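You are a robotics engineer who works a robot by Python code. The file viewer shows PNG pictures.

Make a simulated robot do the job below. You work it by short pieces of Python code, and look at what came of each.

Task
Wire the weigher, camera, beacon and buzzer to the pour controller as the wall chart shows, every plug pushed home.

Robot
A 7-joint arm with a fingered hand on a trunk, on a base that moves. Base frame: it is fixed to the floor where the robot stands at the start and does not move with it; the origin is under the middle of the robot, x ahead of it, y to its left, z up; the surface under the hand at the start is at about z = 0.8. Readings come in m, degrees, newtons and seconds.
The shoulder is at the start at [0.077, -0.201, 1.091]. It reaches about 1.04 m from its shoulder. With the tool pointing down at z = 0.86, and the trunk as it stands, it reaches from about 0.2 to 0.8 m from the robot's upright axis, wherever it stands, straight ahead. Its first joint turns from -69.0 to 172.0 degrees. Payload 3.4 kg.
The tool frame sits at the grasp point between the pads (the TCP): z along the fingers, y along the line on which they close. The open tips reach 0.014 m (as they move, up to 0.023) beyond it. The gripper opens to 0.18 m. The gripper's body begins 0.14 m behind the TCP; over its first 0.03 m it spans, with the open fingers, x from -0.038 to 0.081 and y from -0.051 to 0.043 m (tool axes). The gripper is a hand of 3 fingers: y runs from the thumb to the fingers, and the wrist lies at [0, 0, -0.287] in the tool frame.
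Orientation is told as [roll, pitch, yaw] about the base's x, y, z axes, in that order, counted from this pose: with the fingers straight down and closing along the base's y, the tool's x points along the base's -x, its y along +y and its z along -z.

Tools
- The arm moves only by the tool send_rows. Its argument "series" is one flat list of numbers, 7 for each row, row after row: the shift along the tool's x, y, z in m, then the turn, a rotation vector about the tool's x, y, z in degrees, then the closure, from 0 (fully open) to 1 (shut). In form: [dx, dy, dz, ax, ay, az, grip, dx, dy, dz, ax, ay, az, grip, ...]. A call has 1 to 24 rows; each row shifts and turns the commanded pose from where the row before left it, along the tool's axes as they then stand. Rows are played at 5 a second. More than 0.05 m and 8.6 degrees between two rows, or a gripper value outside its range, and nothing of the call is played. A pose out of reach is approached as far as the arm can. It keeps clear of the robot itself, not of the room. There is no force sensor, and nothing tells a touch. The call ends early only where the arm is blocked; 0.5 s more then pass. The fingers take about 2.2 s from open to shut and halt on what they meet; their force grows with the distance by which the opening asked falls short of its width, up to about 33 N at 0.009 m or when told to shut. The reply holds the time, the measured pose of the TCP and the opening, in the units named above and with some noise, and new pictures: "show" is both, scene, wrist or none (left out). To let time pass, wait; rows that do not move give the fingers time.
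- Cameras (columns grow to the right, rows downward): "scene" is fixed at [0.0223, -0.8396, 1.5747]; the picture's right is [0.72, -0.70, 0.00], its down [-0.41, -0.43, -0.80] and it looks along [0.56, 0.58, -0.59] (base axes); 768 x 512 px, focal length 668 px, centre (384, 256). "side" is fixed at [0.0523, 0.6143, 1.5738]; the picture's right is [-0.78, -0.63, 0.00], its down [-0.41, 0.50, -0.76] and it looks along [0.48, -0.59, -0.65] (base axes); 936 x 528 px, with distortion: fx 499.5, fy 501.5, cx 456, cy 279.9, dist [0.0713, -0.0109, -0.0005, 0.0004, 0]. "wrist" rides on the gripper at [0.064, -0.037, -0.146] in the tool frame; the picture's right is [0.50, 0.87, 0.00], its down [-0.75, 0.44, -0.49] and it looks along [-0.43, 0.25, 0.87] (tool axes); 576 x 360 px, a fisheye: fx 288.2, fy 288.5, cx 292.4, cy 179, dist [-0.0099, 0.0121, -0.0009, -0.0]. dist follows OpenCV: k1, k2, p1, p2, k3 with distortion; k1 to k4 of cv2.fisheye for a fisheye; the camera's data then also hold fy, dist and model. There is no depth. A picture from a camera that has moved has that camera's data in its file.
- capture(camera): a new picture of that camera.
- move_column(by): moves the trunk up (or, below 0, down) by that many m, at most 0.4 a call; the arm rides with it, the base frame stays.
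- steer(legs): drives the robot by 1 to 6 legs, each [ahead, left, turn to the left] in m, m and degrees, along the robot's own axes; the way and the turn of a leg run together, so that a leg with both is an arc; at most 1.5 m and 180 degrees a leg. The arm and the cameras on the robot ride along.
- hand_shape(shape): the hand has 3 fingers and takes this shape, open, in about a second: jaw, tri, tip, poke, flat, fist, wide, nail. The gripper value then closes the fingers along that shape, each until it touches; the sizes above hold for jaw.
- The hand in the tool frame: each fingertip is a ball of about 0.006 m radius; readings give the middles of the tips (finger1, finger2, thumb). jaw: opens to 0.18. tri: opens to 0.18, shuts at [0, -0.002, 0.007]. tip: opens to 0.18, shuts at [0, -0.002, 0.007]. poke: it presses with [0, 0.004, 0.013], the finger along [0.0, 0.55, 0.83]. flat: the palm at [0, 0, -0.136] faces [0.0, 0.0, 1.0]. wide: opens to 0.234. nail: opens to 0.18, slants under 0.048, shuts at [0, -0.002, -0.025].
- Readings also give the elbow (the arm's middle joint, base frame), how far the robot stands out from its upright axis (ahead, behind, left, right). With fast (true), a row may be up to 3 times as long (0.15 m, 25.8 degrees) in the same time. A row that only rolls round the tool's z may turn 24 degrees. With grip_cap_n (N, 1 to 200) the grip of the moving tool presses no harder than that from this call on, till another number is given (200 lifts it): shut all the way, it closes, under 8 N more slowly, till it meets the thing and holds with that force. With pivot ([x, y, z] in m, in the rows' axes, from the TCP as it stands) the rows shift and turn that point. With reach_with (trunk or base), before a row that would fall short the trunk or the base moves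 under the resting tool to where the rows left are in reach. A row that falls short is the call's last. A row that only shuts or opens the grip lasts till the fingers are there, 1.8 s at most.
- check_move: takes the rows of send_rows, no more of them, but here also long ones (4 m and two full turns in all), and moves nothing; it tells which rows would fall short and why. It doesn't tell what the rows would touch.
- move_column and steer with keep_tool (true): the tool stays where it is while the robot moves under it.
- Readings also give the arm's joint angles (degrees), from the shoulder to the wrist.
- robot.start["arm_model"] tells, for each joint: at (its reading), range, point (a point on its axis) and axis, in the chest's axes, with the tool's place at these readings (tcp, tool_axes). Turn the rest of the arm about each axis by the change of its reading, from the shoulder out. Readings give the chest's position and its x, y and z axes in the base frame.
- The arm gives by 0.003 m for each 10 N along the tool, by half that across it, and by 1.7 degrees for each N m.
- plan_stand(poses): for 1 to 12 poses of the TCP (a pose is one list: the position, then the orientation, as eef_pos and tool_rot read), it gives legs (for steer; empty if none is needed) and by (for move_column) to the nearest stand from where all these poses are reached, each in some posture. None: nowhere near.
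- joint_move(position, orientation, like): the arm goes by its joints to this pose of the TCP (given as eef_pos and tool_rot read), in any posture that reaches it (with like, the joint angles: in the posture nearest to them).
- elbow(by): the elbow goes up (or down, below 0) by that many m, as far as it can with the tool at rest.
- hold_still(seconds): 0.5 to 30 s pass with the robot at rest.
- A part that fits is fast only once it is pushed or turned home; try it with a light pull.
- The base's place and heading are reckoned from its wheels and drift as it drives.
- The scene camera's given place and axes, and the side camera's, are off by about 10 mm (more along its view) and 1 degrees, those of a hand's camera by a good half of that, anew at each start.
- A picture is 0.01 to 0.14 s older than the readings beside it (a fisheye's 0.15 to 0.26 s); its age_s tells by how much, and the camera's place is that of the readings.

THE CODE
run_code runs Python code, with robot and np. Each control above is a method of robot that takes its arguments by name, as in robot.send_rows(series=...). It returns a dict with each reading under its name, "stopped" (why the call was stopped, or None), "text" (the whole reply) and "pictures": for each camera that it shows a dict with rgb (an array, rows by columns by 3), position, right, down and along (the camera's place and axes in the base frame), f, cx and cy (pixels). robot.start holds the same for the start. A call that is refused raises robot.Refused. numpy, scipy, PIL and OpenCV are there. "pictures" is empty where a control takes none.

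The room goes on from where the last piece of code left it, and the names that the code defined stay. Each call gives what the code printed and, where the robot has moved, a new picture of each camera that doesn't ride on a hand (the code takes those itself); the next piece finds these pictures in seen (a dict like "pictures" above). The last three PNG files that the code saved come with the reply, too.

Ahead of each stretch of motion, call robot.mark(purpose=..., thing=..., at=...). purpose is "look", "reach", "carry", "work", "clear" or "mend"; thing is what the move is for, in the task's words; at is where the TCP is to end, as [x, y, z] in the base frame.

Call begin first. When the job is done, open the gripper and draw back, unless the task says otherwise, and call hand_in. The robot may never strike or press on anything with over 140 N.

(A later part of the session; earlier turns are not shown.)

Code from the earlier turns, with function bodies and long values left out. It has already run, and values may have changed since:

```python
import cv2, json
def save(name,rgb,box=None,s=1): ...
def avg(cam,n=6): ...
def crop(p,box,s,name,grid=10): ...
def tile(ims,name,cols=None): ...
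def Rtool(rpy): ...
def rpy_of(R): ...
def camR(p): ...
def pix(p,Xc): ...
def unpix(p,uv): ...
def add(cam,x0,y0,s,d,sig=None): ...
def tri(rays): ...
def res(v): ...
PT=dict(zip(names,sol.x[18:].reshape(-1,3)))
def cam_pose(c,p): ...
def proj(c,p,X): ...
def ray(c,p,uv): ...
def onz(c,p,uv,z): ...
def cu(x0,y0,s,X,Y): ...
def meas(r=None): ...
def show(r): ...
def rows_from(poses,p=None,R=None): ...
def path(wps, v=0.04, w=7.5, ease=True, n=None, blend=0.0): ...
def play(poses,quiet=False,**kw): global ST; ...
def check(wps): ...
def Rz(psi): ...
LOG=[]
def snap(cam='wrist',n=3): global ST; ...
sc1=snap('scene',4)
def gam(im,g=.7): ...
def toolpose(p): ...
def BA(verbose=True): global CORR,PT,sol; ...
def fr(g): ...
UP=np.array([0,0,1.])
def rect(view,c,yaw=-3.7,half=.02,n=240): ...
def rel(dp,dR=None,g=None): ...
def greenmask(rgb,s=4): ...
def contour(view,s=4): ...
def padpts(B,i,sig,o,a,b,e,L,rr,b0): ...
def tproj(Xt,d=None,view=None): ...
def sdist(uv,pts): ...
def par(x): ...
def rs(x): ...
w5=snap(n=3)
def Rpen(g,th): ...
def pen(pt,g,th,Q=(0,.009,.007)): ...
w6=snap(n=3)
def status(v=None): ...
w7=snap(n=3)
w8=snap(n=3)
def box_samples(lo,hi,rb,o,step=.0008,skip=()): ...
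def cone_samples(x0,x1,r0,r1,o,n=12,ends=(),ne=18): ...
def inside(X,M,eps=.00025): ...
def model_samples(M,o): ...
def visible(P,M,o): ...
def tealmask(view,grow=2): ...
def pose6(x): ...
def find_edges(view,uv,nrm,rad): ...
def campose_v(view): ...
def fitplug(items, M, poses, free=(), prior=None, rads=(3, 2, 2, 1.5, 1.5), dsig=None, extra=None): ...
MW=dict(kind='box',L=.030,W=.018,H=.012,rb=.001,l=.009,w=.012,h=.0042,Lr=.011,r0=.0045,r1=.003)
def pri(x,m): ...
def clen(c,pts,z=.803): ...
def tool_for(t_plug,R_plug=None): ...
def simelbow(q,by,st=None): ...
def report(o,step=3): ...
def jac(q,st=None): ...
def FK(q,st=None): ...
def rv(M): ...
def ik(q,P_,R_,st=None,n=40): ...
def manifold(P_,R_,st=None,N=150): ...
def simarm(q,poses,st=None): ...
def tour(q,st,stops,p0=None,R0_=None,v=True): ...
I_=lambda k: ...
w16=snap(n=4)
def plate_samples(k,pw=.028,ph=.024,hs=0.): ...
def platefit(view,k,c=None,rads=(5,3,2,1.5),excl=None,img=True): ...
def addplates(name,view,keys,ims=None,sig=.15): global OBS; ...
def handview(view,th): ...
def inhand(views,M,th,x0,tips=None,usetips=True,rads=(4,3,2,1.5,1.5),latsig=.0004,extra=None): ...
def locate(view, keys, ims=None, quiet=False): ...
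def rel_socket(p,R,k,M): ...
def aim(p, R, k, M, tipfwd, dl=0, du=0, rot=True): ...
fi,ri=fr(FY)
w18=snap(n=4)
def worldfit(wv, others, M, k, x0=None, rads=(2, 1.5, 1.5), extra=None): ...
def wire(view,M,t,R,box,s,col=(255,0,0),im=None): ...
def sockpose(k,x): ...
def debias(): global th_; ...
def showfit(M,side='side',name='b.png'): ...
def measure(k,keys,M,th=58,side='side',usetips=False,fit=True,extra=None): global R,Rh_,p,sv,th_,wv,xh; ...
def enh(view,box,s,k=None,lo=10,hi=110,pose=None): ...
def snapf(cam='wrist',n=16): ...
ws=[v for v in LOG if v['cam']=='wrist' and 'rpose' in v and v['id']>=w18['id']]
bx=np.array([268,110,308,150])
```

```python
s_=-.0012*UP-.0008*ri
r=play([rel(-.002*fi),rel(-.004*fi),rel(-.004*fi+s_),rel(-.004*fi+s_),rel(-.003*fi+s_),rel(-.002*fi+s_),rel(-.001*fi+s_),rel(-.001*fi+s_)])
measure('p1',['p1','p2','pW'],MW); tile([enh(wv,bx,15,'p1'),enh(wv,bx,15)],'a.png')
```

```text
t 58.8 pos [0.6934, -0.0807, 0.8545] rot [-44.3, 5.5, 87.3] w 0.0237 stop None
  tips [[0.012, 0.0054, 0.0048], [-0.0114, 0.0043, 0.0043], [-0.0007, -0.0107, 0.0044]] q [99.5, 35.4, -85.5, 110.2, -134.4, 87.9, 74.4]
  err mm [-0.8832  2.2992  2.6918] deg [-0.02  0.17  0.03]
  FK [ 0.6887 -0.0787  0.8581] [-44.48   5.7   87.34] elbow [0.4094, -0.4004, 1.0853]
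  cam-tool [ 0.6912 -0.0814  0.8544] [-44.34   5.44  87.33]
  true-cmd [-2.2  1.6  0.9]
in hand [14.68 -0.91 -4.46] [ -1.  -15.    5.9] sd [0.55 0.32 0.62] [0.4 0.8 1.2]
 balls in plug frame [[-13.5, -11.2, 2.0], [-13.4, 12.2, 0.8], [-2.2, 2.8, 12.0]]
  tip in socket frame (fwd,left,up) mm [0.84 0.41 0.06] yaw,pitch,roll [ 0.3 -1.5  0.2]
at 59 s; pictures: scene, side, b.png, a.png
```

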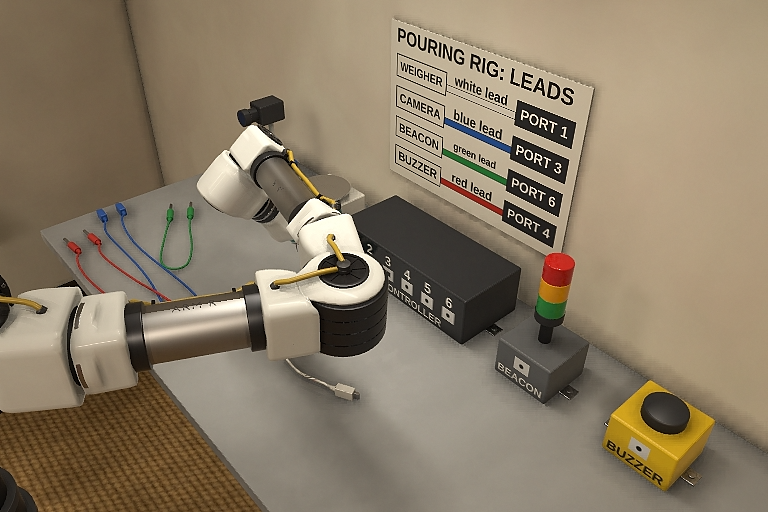

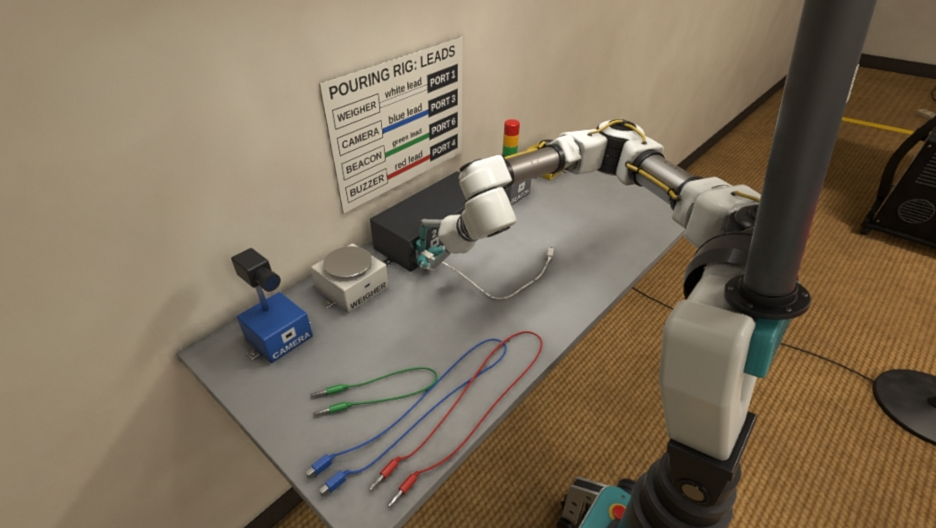

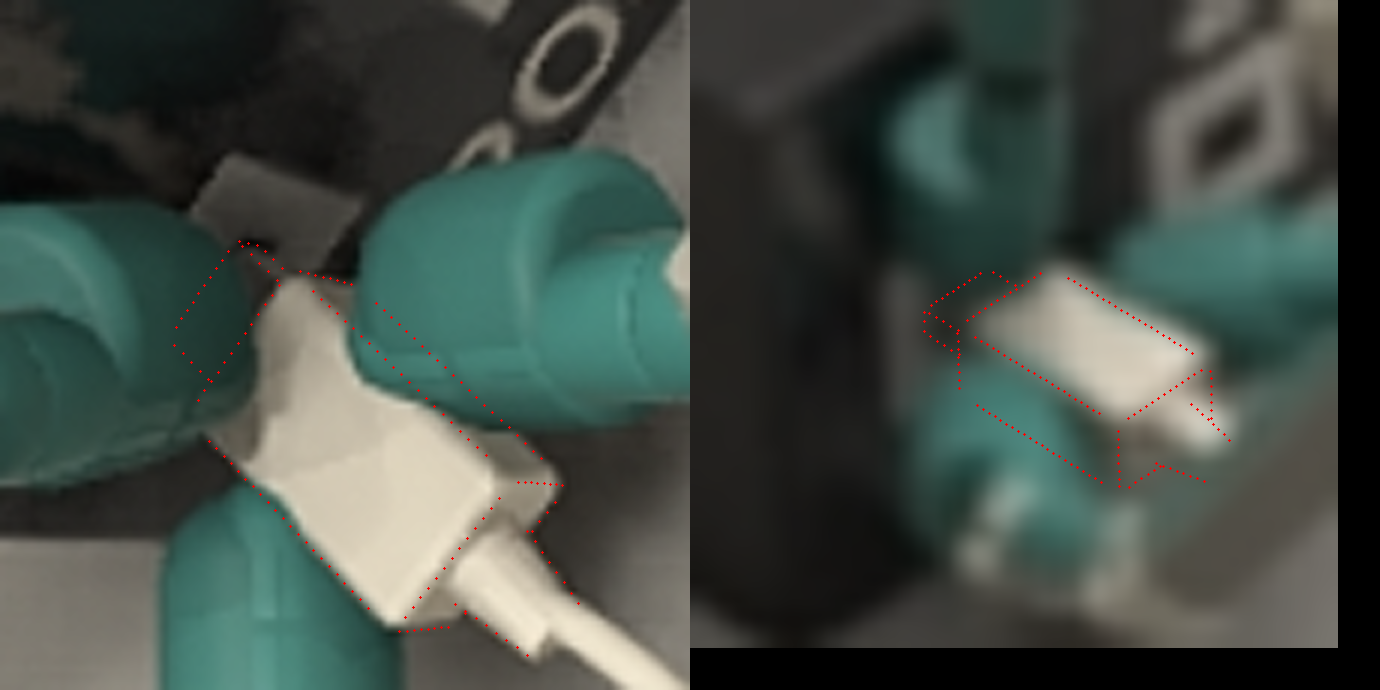

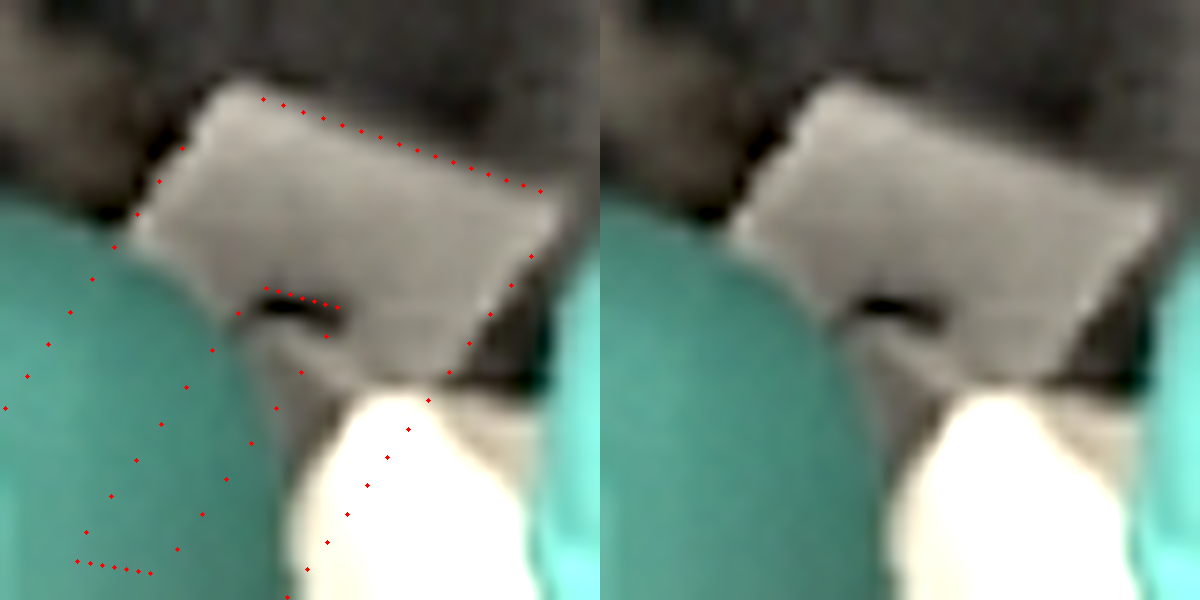

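```python
r=play([rel(.001*fi-.0003*UP),rel(.002*fi-.0006*UP),rel(.003*fi-.0009*UP),rel(.003*fi-.0009*UP),rel(.003*fi-.0009*UP)])
measure('p1',['p1','p2','pW'],MW); tile([enh(wv,bx,15,'p1'),enh(wv,bx,15)],'a.png')
```

```text
t 59.8 pos [0.6958, -0.0827, 0.8537] rot [-44.3, 5.5, 87.3] w 0.0241 stop None
  tips [[0.0119, 0.006, 0.0058], [-0.0107, 0.0056, 0.0045], [-0.0007, -0.0107, 0.0044]] q [99.4, 35.3, -85.5, 109.6, -134.4, 87.5, 74.0]
  err mm [-1.4767  0.4975  2.7918] deg [-0.02  0.17  0.03]
  FK [ 0.6914 -0.0785  0.8573] [-44.41   5.7   87.41] elbow [0.4087, -0.3969, 1.0836]
  cam-tool [ 0.6956 -0.0813  0.8533] [-44.4    5.52  87.34]
  true-cmd [-1.7  0.6  1.7]
in hand [13.16  0.01 -5.68] [  2.3 -17.6   3.1] sd [0.53 0.35 0.7 ] [0.4 0.9 1.5]
 balls in plug frame [[-12.1, -11.3, 1.8], [-11.7, 11.3, 1.6], [0.2, 1.5, 12.9]]
  tip in socket frame (fwd,left,up) mm [ 2.59  0.72 -0.59] yaw,pitch,roll [ 3.7 -3.7 -1.9]
at 60 s; pictures: scene, side, b.png, a.png
```

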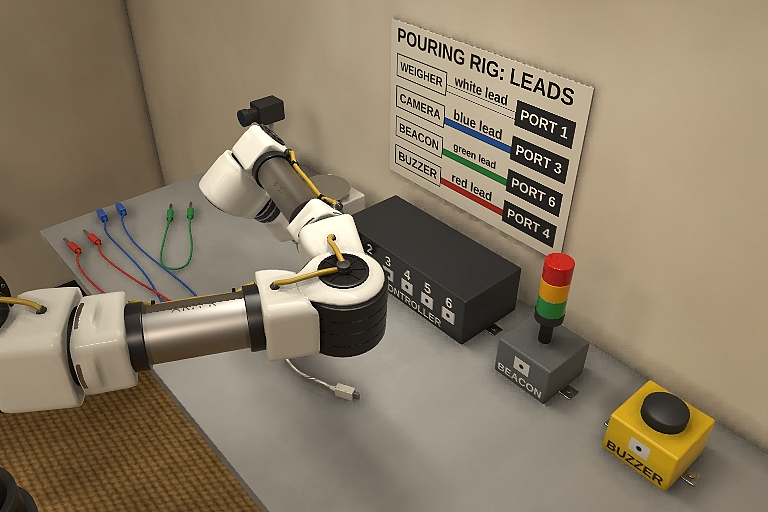

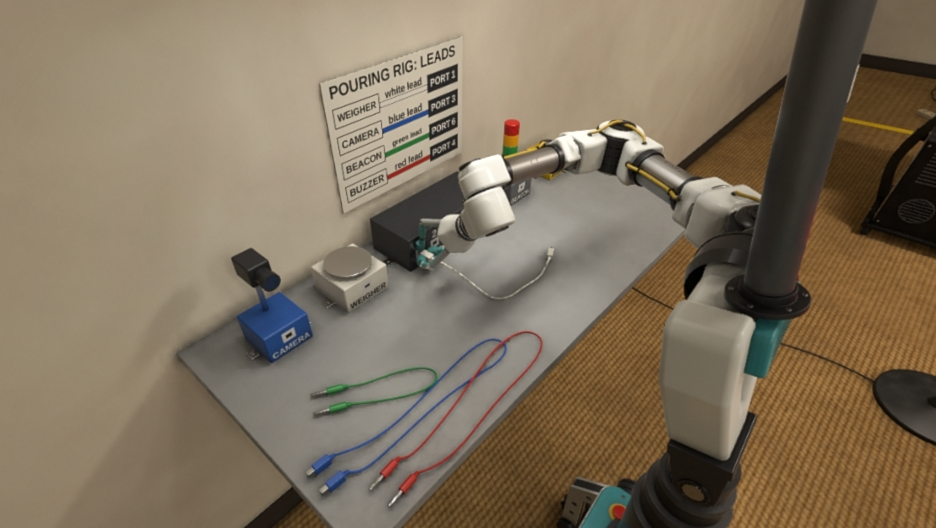

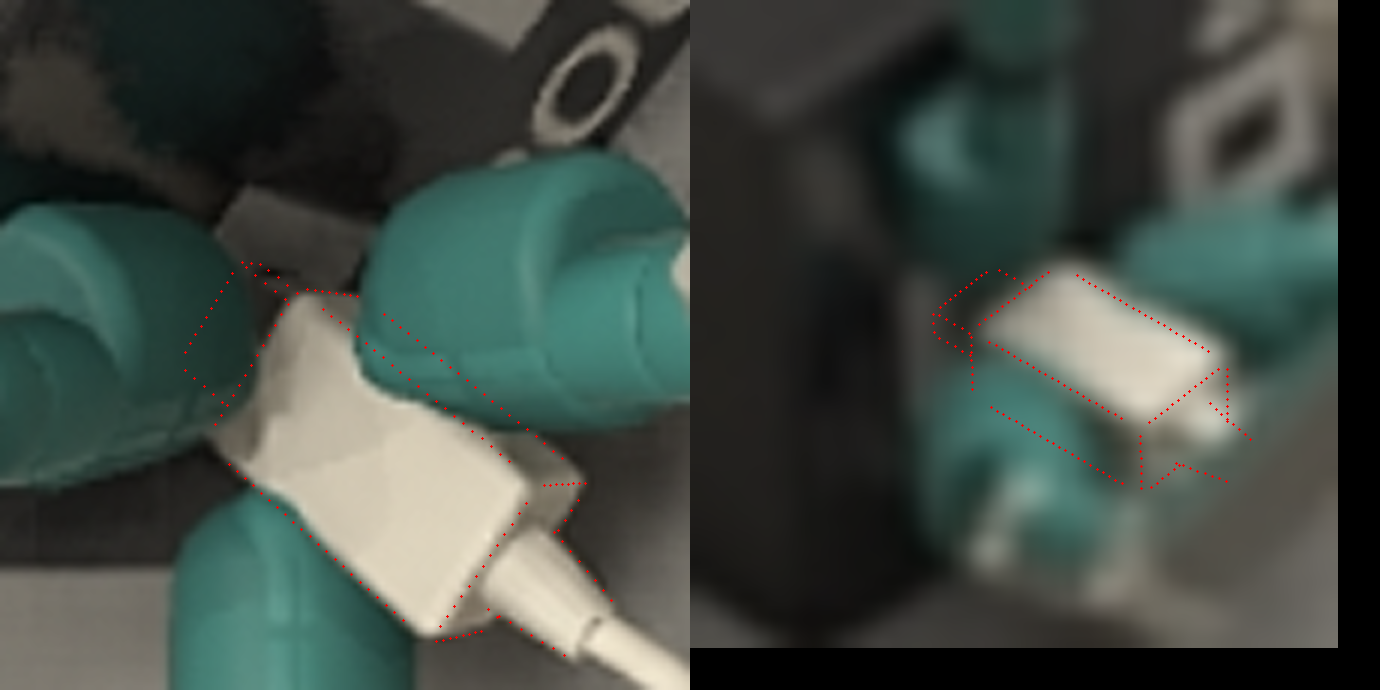

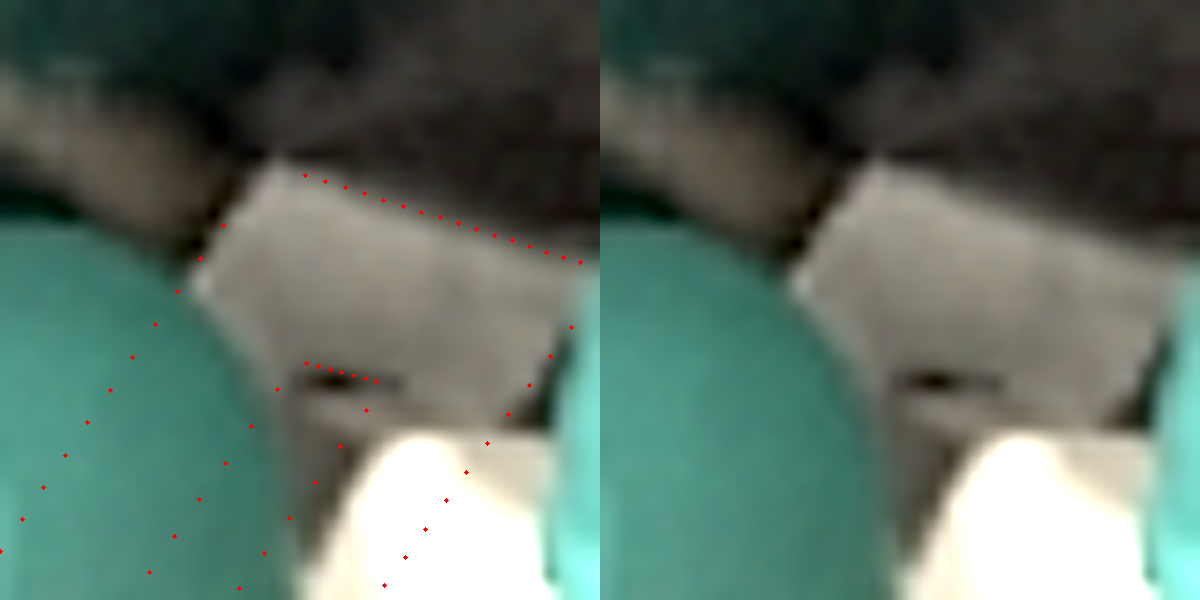

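```python
r=play([rel([0,0,0])]*4,grip_cap_n=11)
measure('p1',['p1','p2','pW'],MW); tile([enh(wv,bx,15,'p1'),enh(wv,bx,15)],'a.png')
```

```text
t 61.2 pos [0.6957, -0.0825, 0.8537] rot [-44.3, 5.5, 87.3] w 0.0227 stop None
  tips [[0.0112, 0.0051, 0.0048], [-0.0109, 0.0054, 0.0054], [-0.0002, -0.0083, 0.0035]] q [99.4, 35.3, -85.5, 109.6, -134.4, 87.5, 74.0]
  err mm [-1.5767  0.6975  2.7918] deg [-0.02  0.17  0.03]
  FK [ 0.6914 -0.0785  0.8573] [-44.42   5.7   87.41] elbow [0.4087, -0.3969, 1.0836]
  cam-tool [ 0.6955 -0.0811  0.8532] [-44.38   5.51  87.35]
  true-cmd [-1.6  0.9  1.6]
in hand [14.05  0.31 -7.  ] [  1.1 -16.4   3.8] sd [0.81 0.51 1.27] [0.5 1.  1.4]
 balls in plug frame [[-12.4, -11.0, 4.5], [-11.8, 11.0, 2.3], [-3.0, 0.9, 13.5]]
  tip in socket frame (fwd,left,up) mm [ 3.22  0.98 -2.34] yaw,pitch,roll [ 2.5 -2.6 -1.5]
at 61 s; pictures: scene, side, b.png, a.png
```

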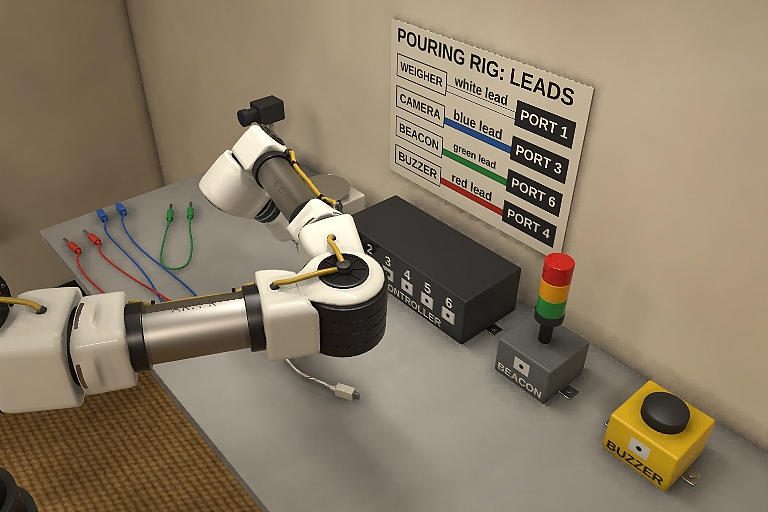

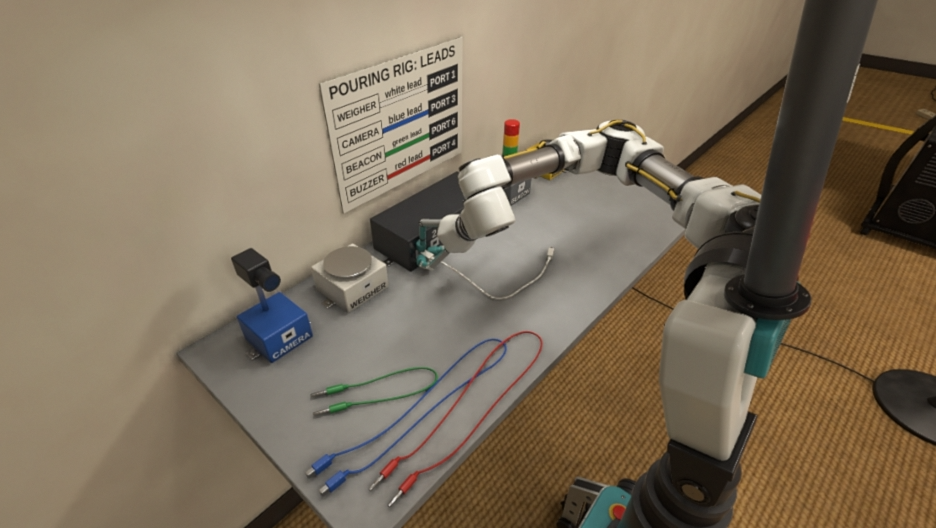

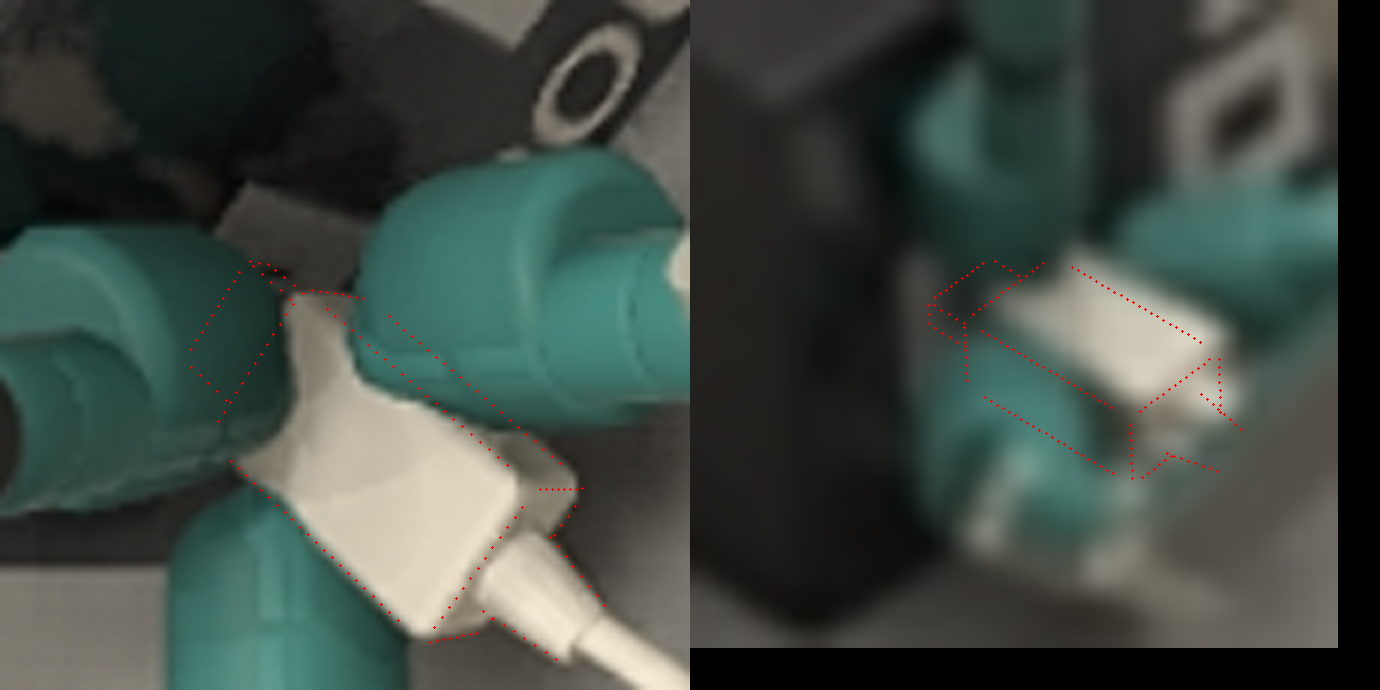

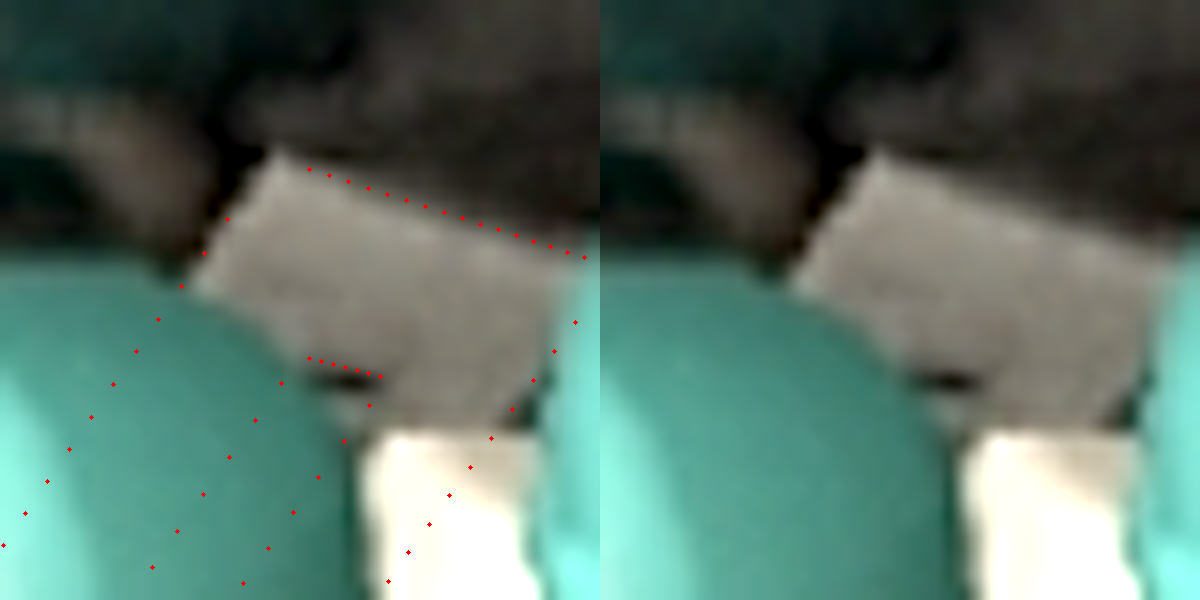

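```python
r=play([rel(.0013*fi-.0002*ri),rel(.0026*fi-.0004*ri),rel(.004*fi-.0006*ri),rel(.004*fi-.0006*ri),rel(.004*fi-.0006*ri)])
measure('p1',['p1','p2','pW'],MW); tile([enh(wv,bx+6,15,'p1'),enh(wv,bx+6,15)],'a.png')
```

```text
t 62.9 pos [0.6984, -0.0803, 0.8541] rot [-44.2, 5.5, 87.3] w 0.0222 stop None
  tips [[0.0117, 0.0056, 0.005], [-0.011, 0.0053, 0.0039], [-0.0002, -0.0067, 0.0031]] q [99.3, 34.9, -85.4, 108.8, -134.4, 87.4, 73.7]
  err mm [-2.9076  2.5632  3.1918] deg [-0.02  0.27  0.02]
  FK [ 0.6945 -0.0776  0.8572] [-44.34   5.72  87.3 ] elbow [0.414, -0.3937, 1.0832]
  cam-tool [ 0.6973 -0.0808  0.8529] [-44.13   5.63  87.3 ]
  true-cmd [-2.9  1.8  1.5]
in hand [10.43 -1.77 -6.28] [ -0.8 -16.5   5.4] sd [0.51 0.39 0.78] [0.5 1.  1.2]
 balls in plug frame [[-9.0, -9.9, 2.4], [-9.8, 12.8, 1.4], [-1.2, 2.9, 10.9]]
  tip in socket frame (fwd,left,up) mm [ 2.63  0.14 -0.71] yaw,pitch,roll [ 0.6 -2.8 -0.4]
at 63 s; pictures: scene, side, b.png, a.png
```

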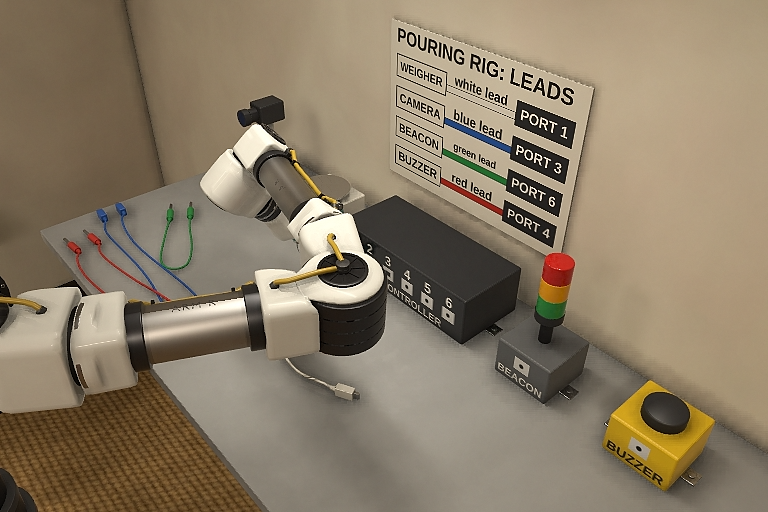

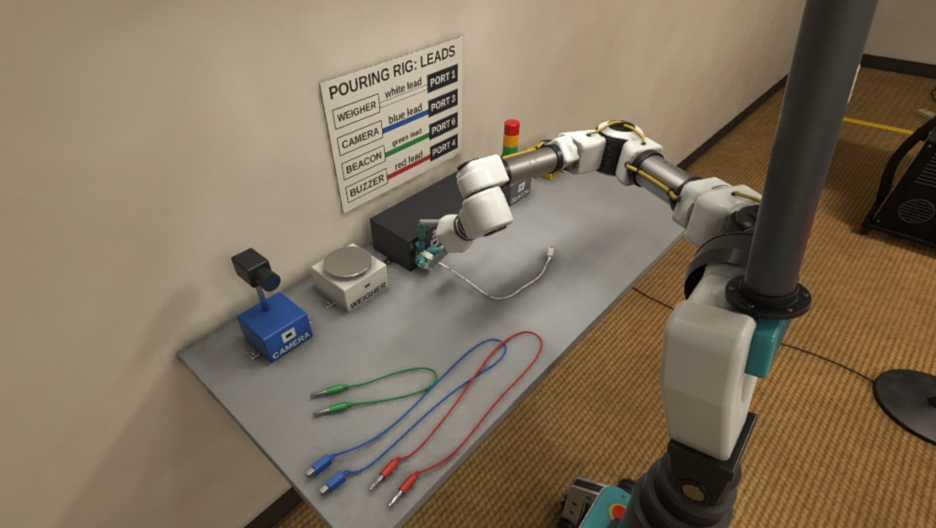

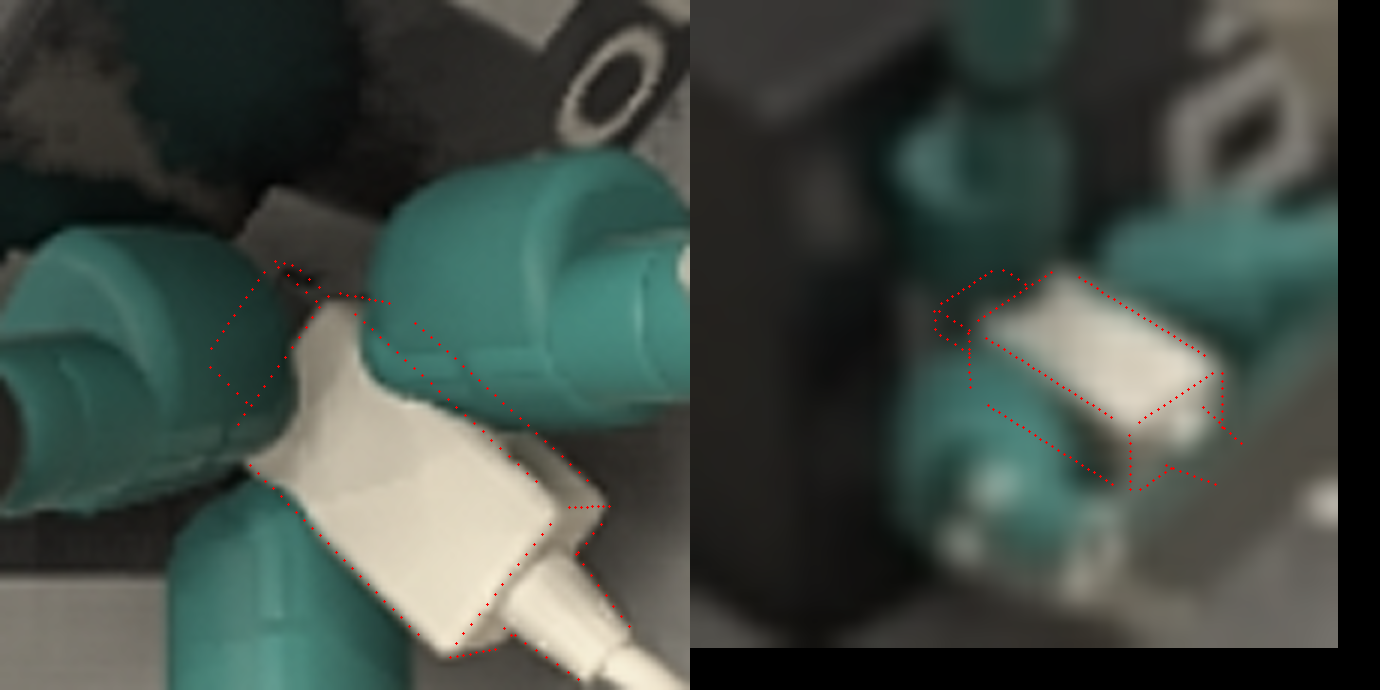

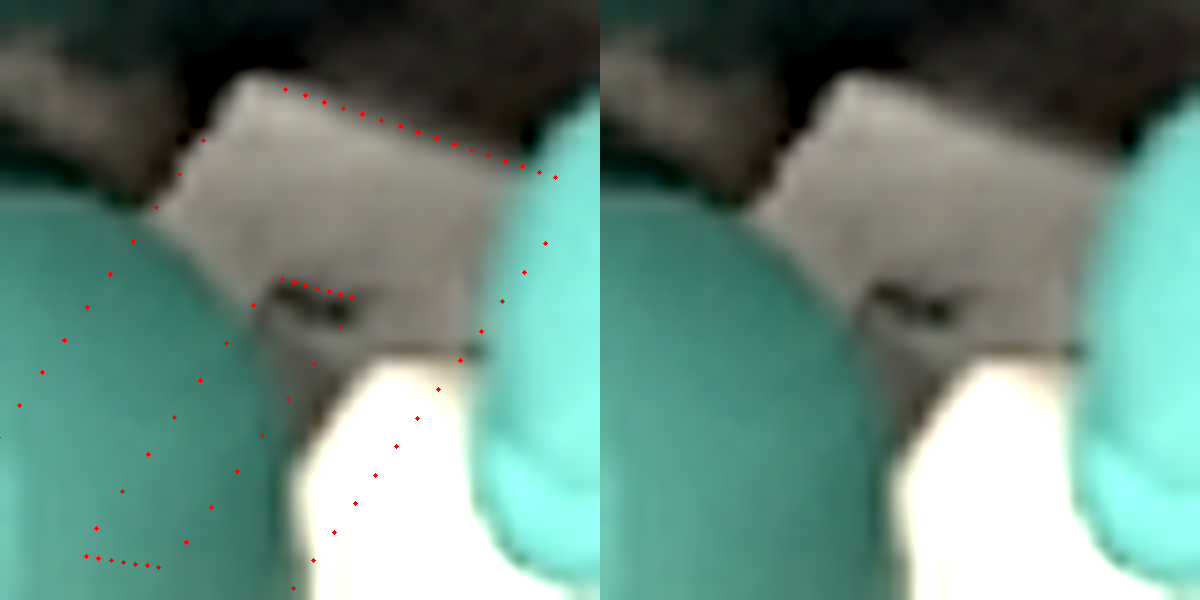

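```python
r=play([rel(-.001*fi,g=.92)]*5,grip_cap_n=20)
measure('p1',['p1','p2','pW'],MW); tile([enh(wv,bx+6,15,'p1'),enh(wv,bx+6,15)],'a.png')
```

```text
t 64.0 pos [0.6998, -0.0804, 0.8537] rot [-44.3, 5.5, 87.3] w 0.0225 stop None
  tips [[0.0125, 0.0039, 0.0041], [-0.0098, 0.0034, 0.0044], [0.0009, -0.0032, 0.0017]] q [99.3, 35.0, -85.4, 108.9, -134.6, 87.4, 73.7]
  err mm [-0.5098  2.3971  2.7918] deg [-0.02  0.17  0.03]
  FK [ 0.6955 -0.0784  0.8573] [-44.51   5.78  87.27] elbow [0.414, -0.3937, 1.0832]
  cam-tool [ 0.6987 -0.0803  0.8531] [-44.29   5.57  87.33]
  true-cmd [-1.3  1.7  1.3]
in hand [10.26 -1.79 -6.99] [ -0.9 -19.3   5.4] sd [0.89 0.63 1.54] [0.6 1.  1. ]
 balls in plug frame [[-7.7, -10.4, 5.3], [-7.5, 11.8, 3.4], [-3.8, 1.8, 10.6]]
  tip in socket frame (fwd,left,up) mm [ 2.87  0.08 -1.04] yaw,pitch,roll [ 0.7 -5.7 -0.5]
at 64 s; pictures: scene, side, b.png, a.png
```

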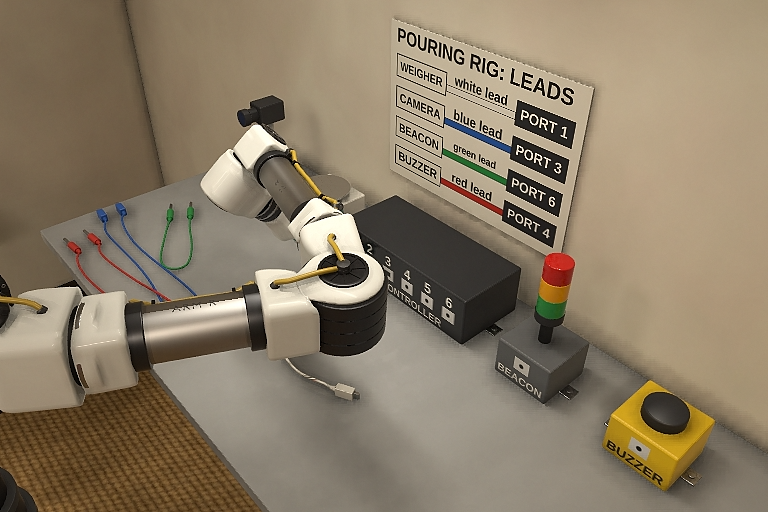

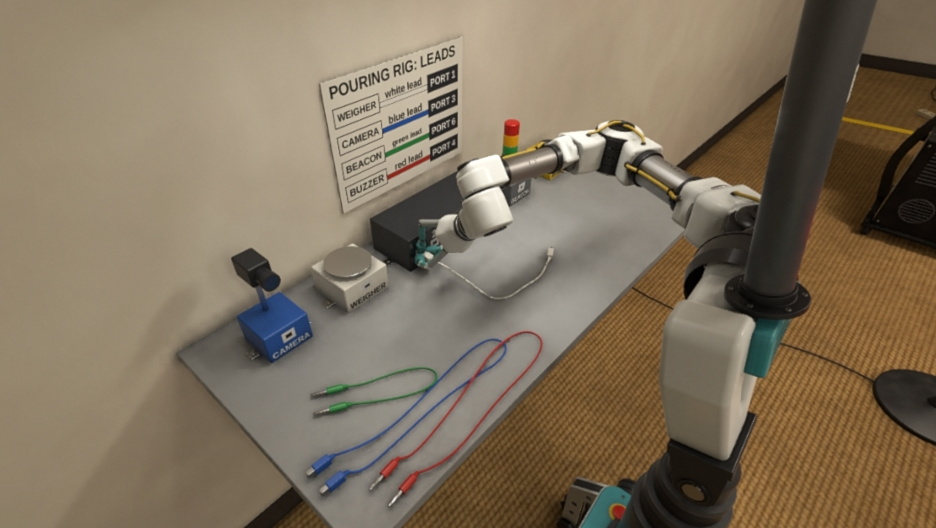

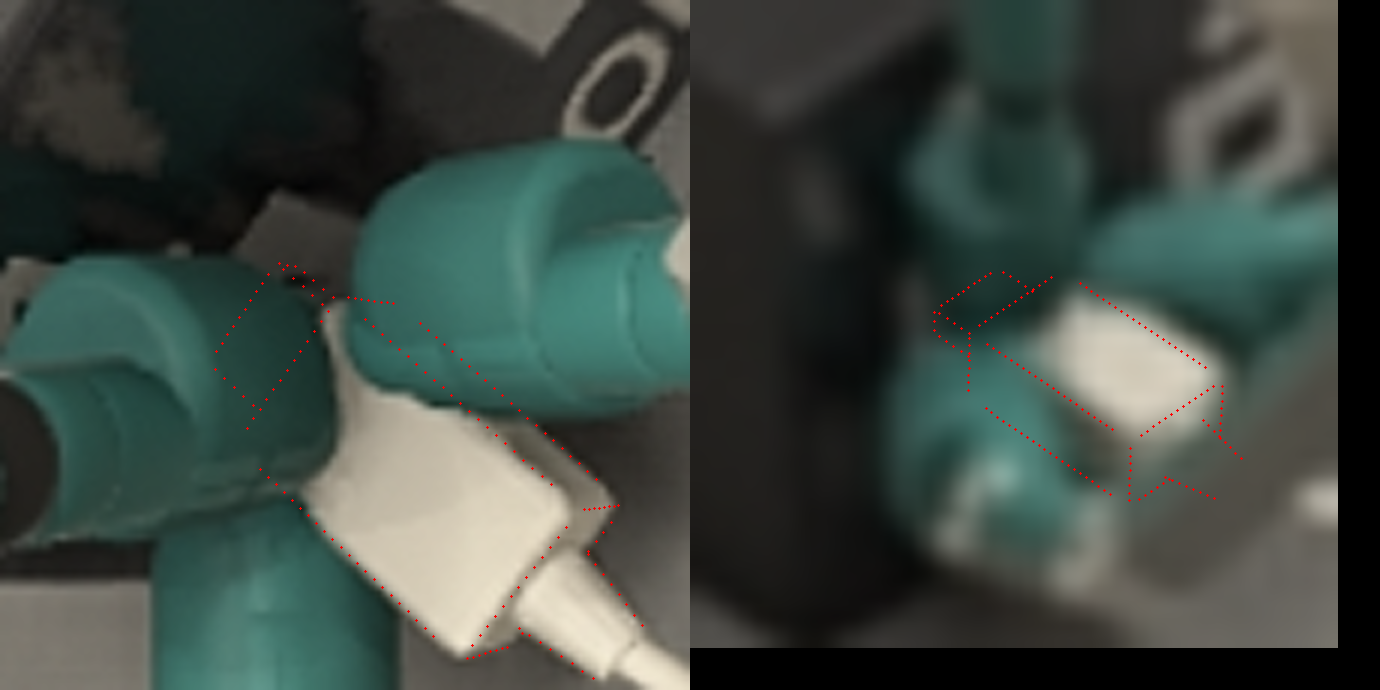

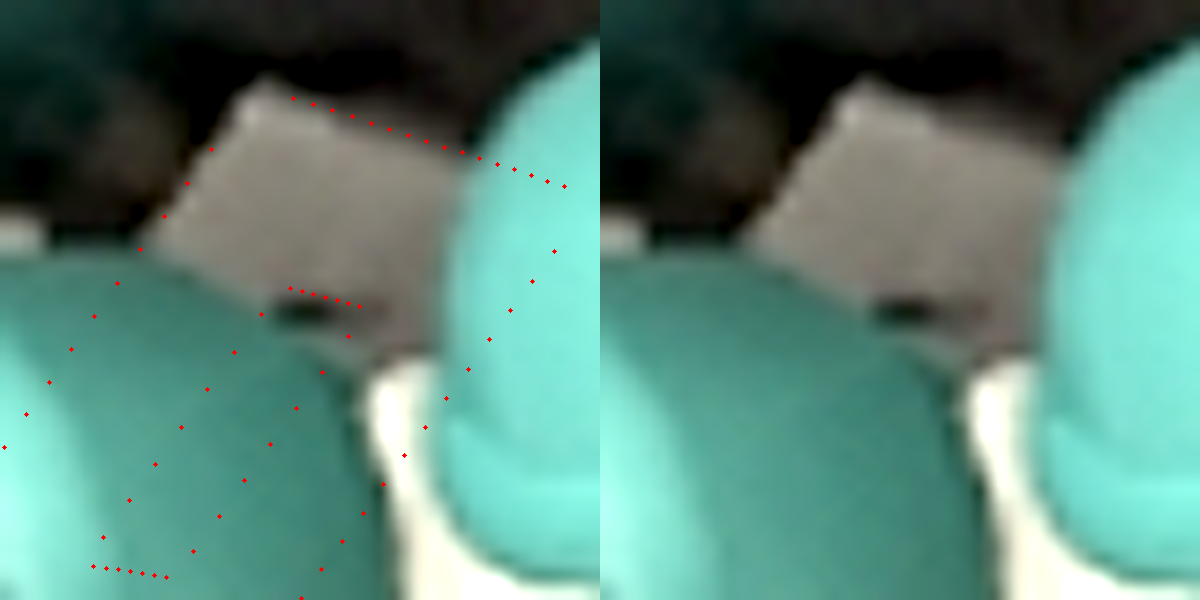

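```python
sc_=snap('scene',12); sd_=snap('side',12)
tile([crop(sc_,(322,375,372,413),16,None,0),crop(sd_,(535,238,570,270),19,None,0),crop(sc1,(85,192,135,230),16,None,0),crop(sd_,(300,448,355,498),12,None,0)],'a.png',2)
tile([enh(w6,np.array([335,50,415,110]),9,lo=60,hi=255),enh(w5,np.array([160,45,220,125]),8,lo=60,hi=255),enh(w7,np.array([275,118,345,195]),8,lo=40,hi=255),enh(w16,np.array([228,76,280,126]),12,lo=10,hi=80)],'b.png',2)
```

```text
at 64 s; pictures: a.png, b.png
```

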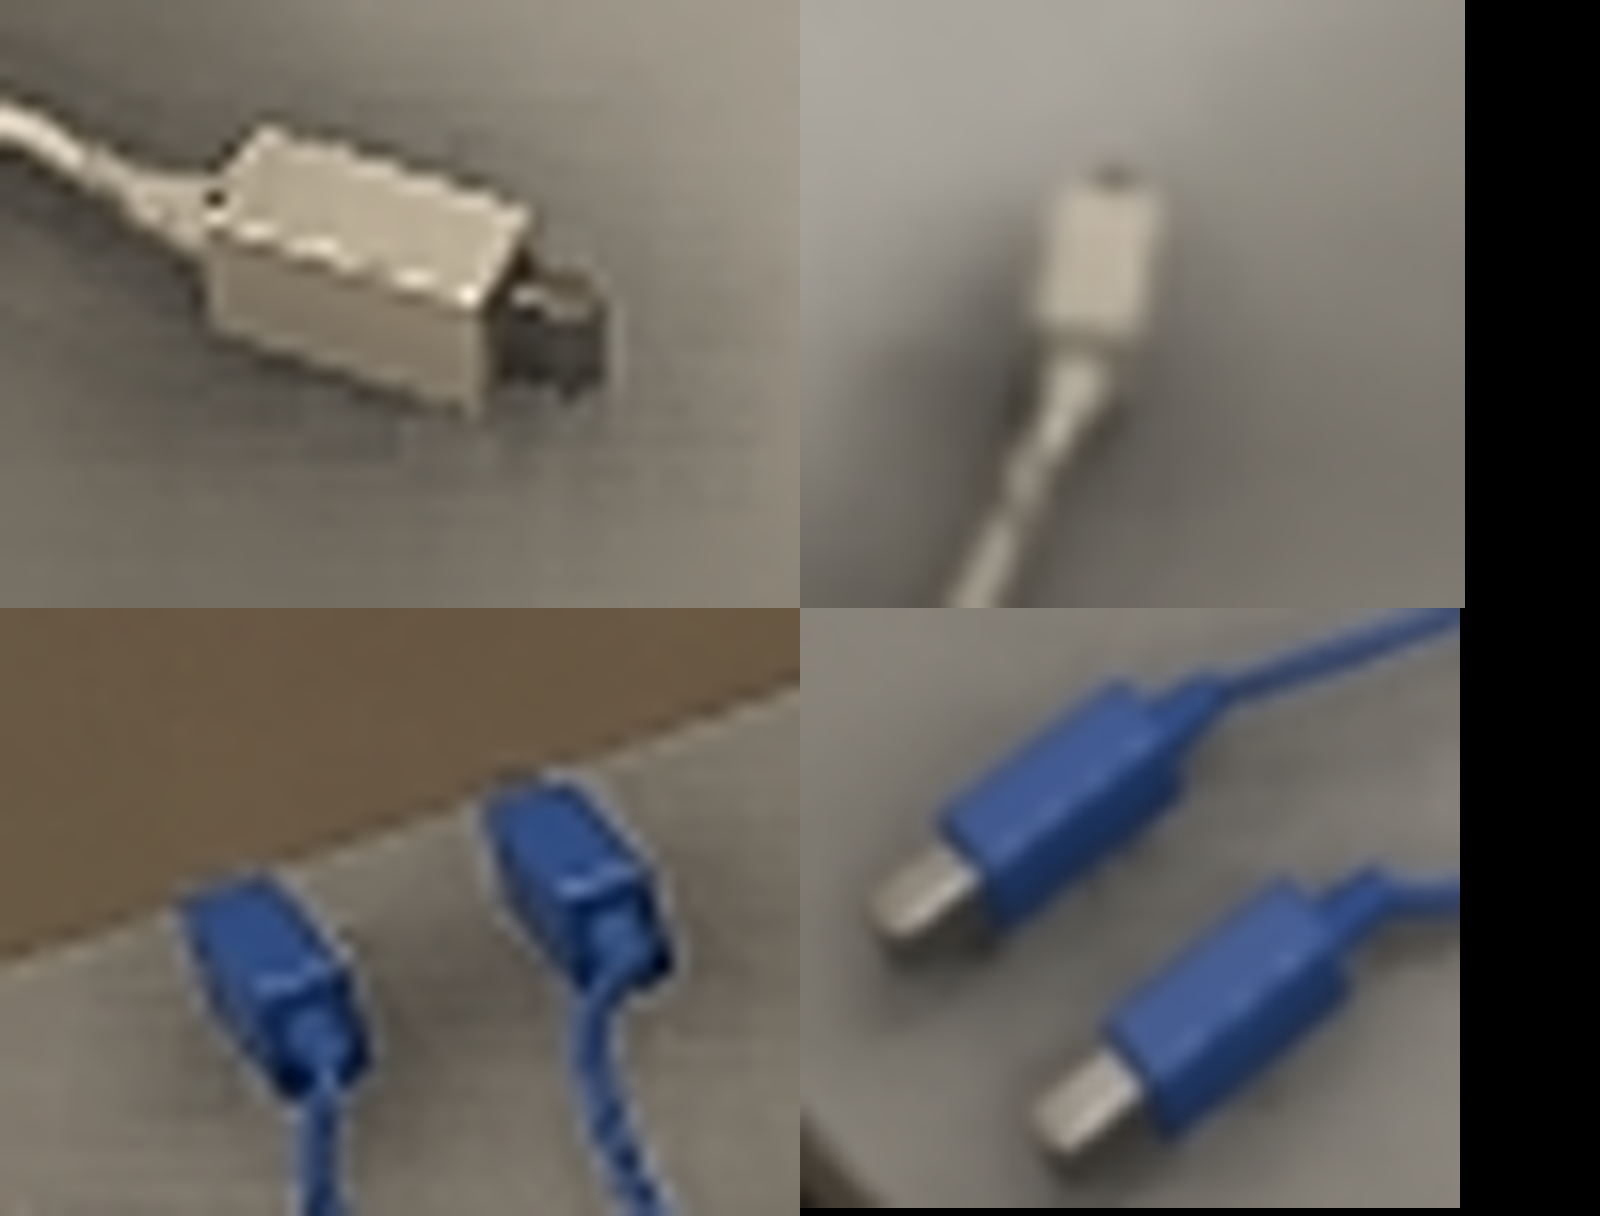

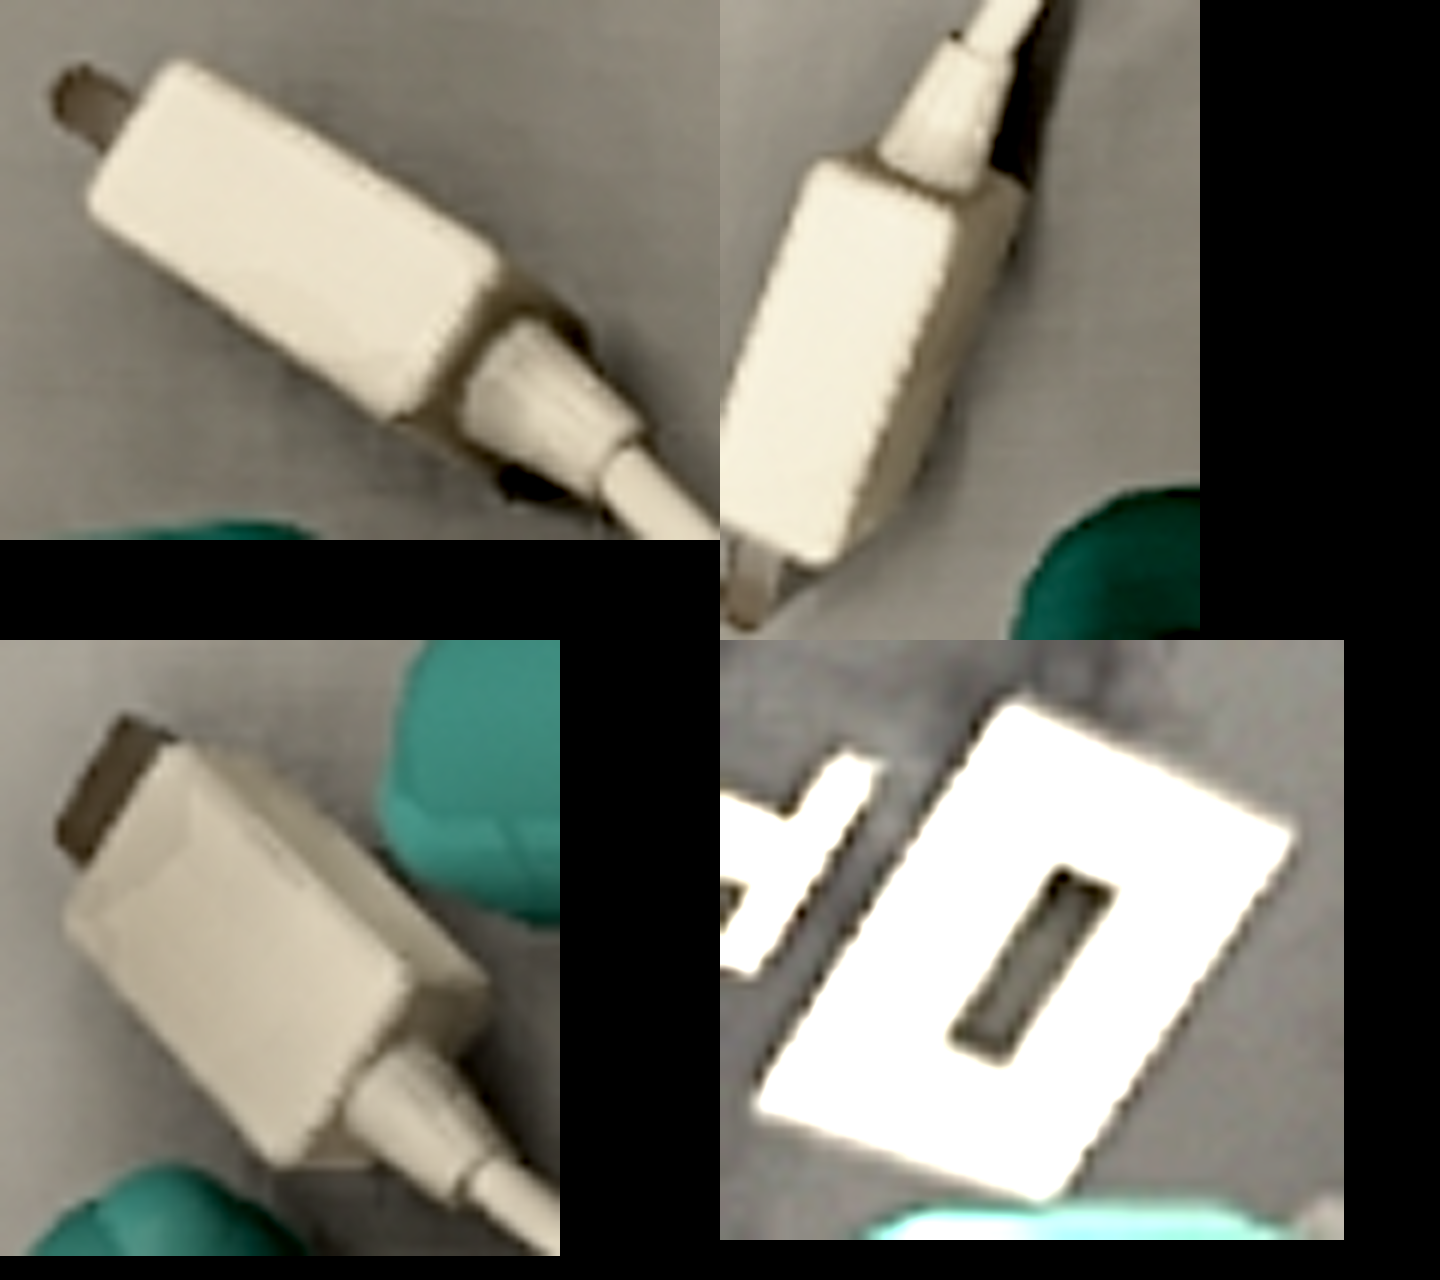

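```python
fB,_=fr(68.8)
xB=np.r_[np.array([0.4625,-0.3042])+.015*fB[:2],.809,68.8,0,90]; xA=np.r_[0.416,-0.2709,0.8056,70,0,0]
def pr2(x,m): return np.r_[x[4]/.5,(x[5]-x5)/.5]
for nm,x0,vs in (('B',xB,[w5,w6,w7,w8]),('A',xA,[w5,w6,w7,w8])):
    x5=x0[5]
    P,_,sd,ims=fitplug([(v,0) for v in vs],MW,[x0],prior=pr2,dsig=.0006,rads=(4,3,2,1.5)); print(nm,P,sd[:3]); tile(ims,nm.lower()+'.png',2)
    for v in vs[1:]:
        P,_,sd,ims=fitplug([(v,0)],MW,[P[0]],prior=pr2,rads=(2,1.5)); print('   single',P[0,:3],sd[:3])
```

```text
B [[ 0.4695 -0.2926  0.8106 69.7343  0.2362 89.7782]] [0.0003 0.0004 0.0005]
   single [ 0.4691 -0.2944  0.8152] [0.0002 0.0006 0.0009]
   single [ 0.4688 -0.2935  0.8117] [0.0002 0.0005 0.0009]
   single [ 0.4691 -0.2938  0.8106] [0.0002 0.0005 0.0008]
A [[ 0.4164 -0.2701  0.8058 69.8707  0.1754  0.7973]] [0.0003 0.0004 0.0005]
   single [ 0.4171 -0.2685  0.8056] [0.0002 0.0007 0.0009]
   single [ 0.4171 -0.2701  0.8071] [0.0003 0.0007 0.0009]
   single [ 0.4165 -0.2714  0.8056] [0.0002 0.0004 0.0005]
at 64 s; pictures: b.png, a.png
```

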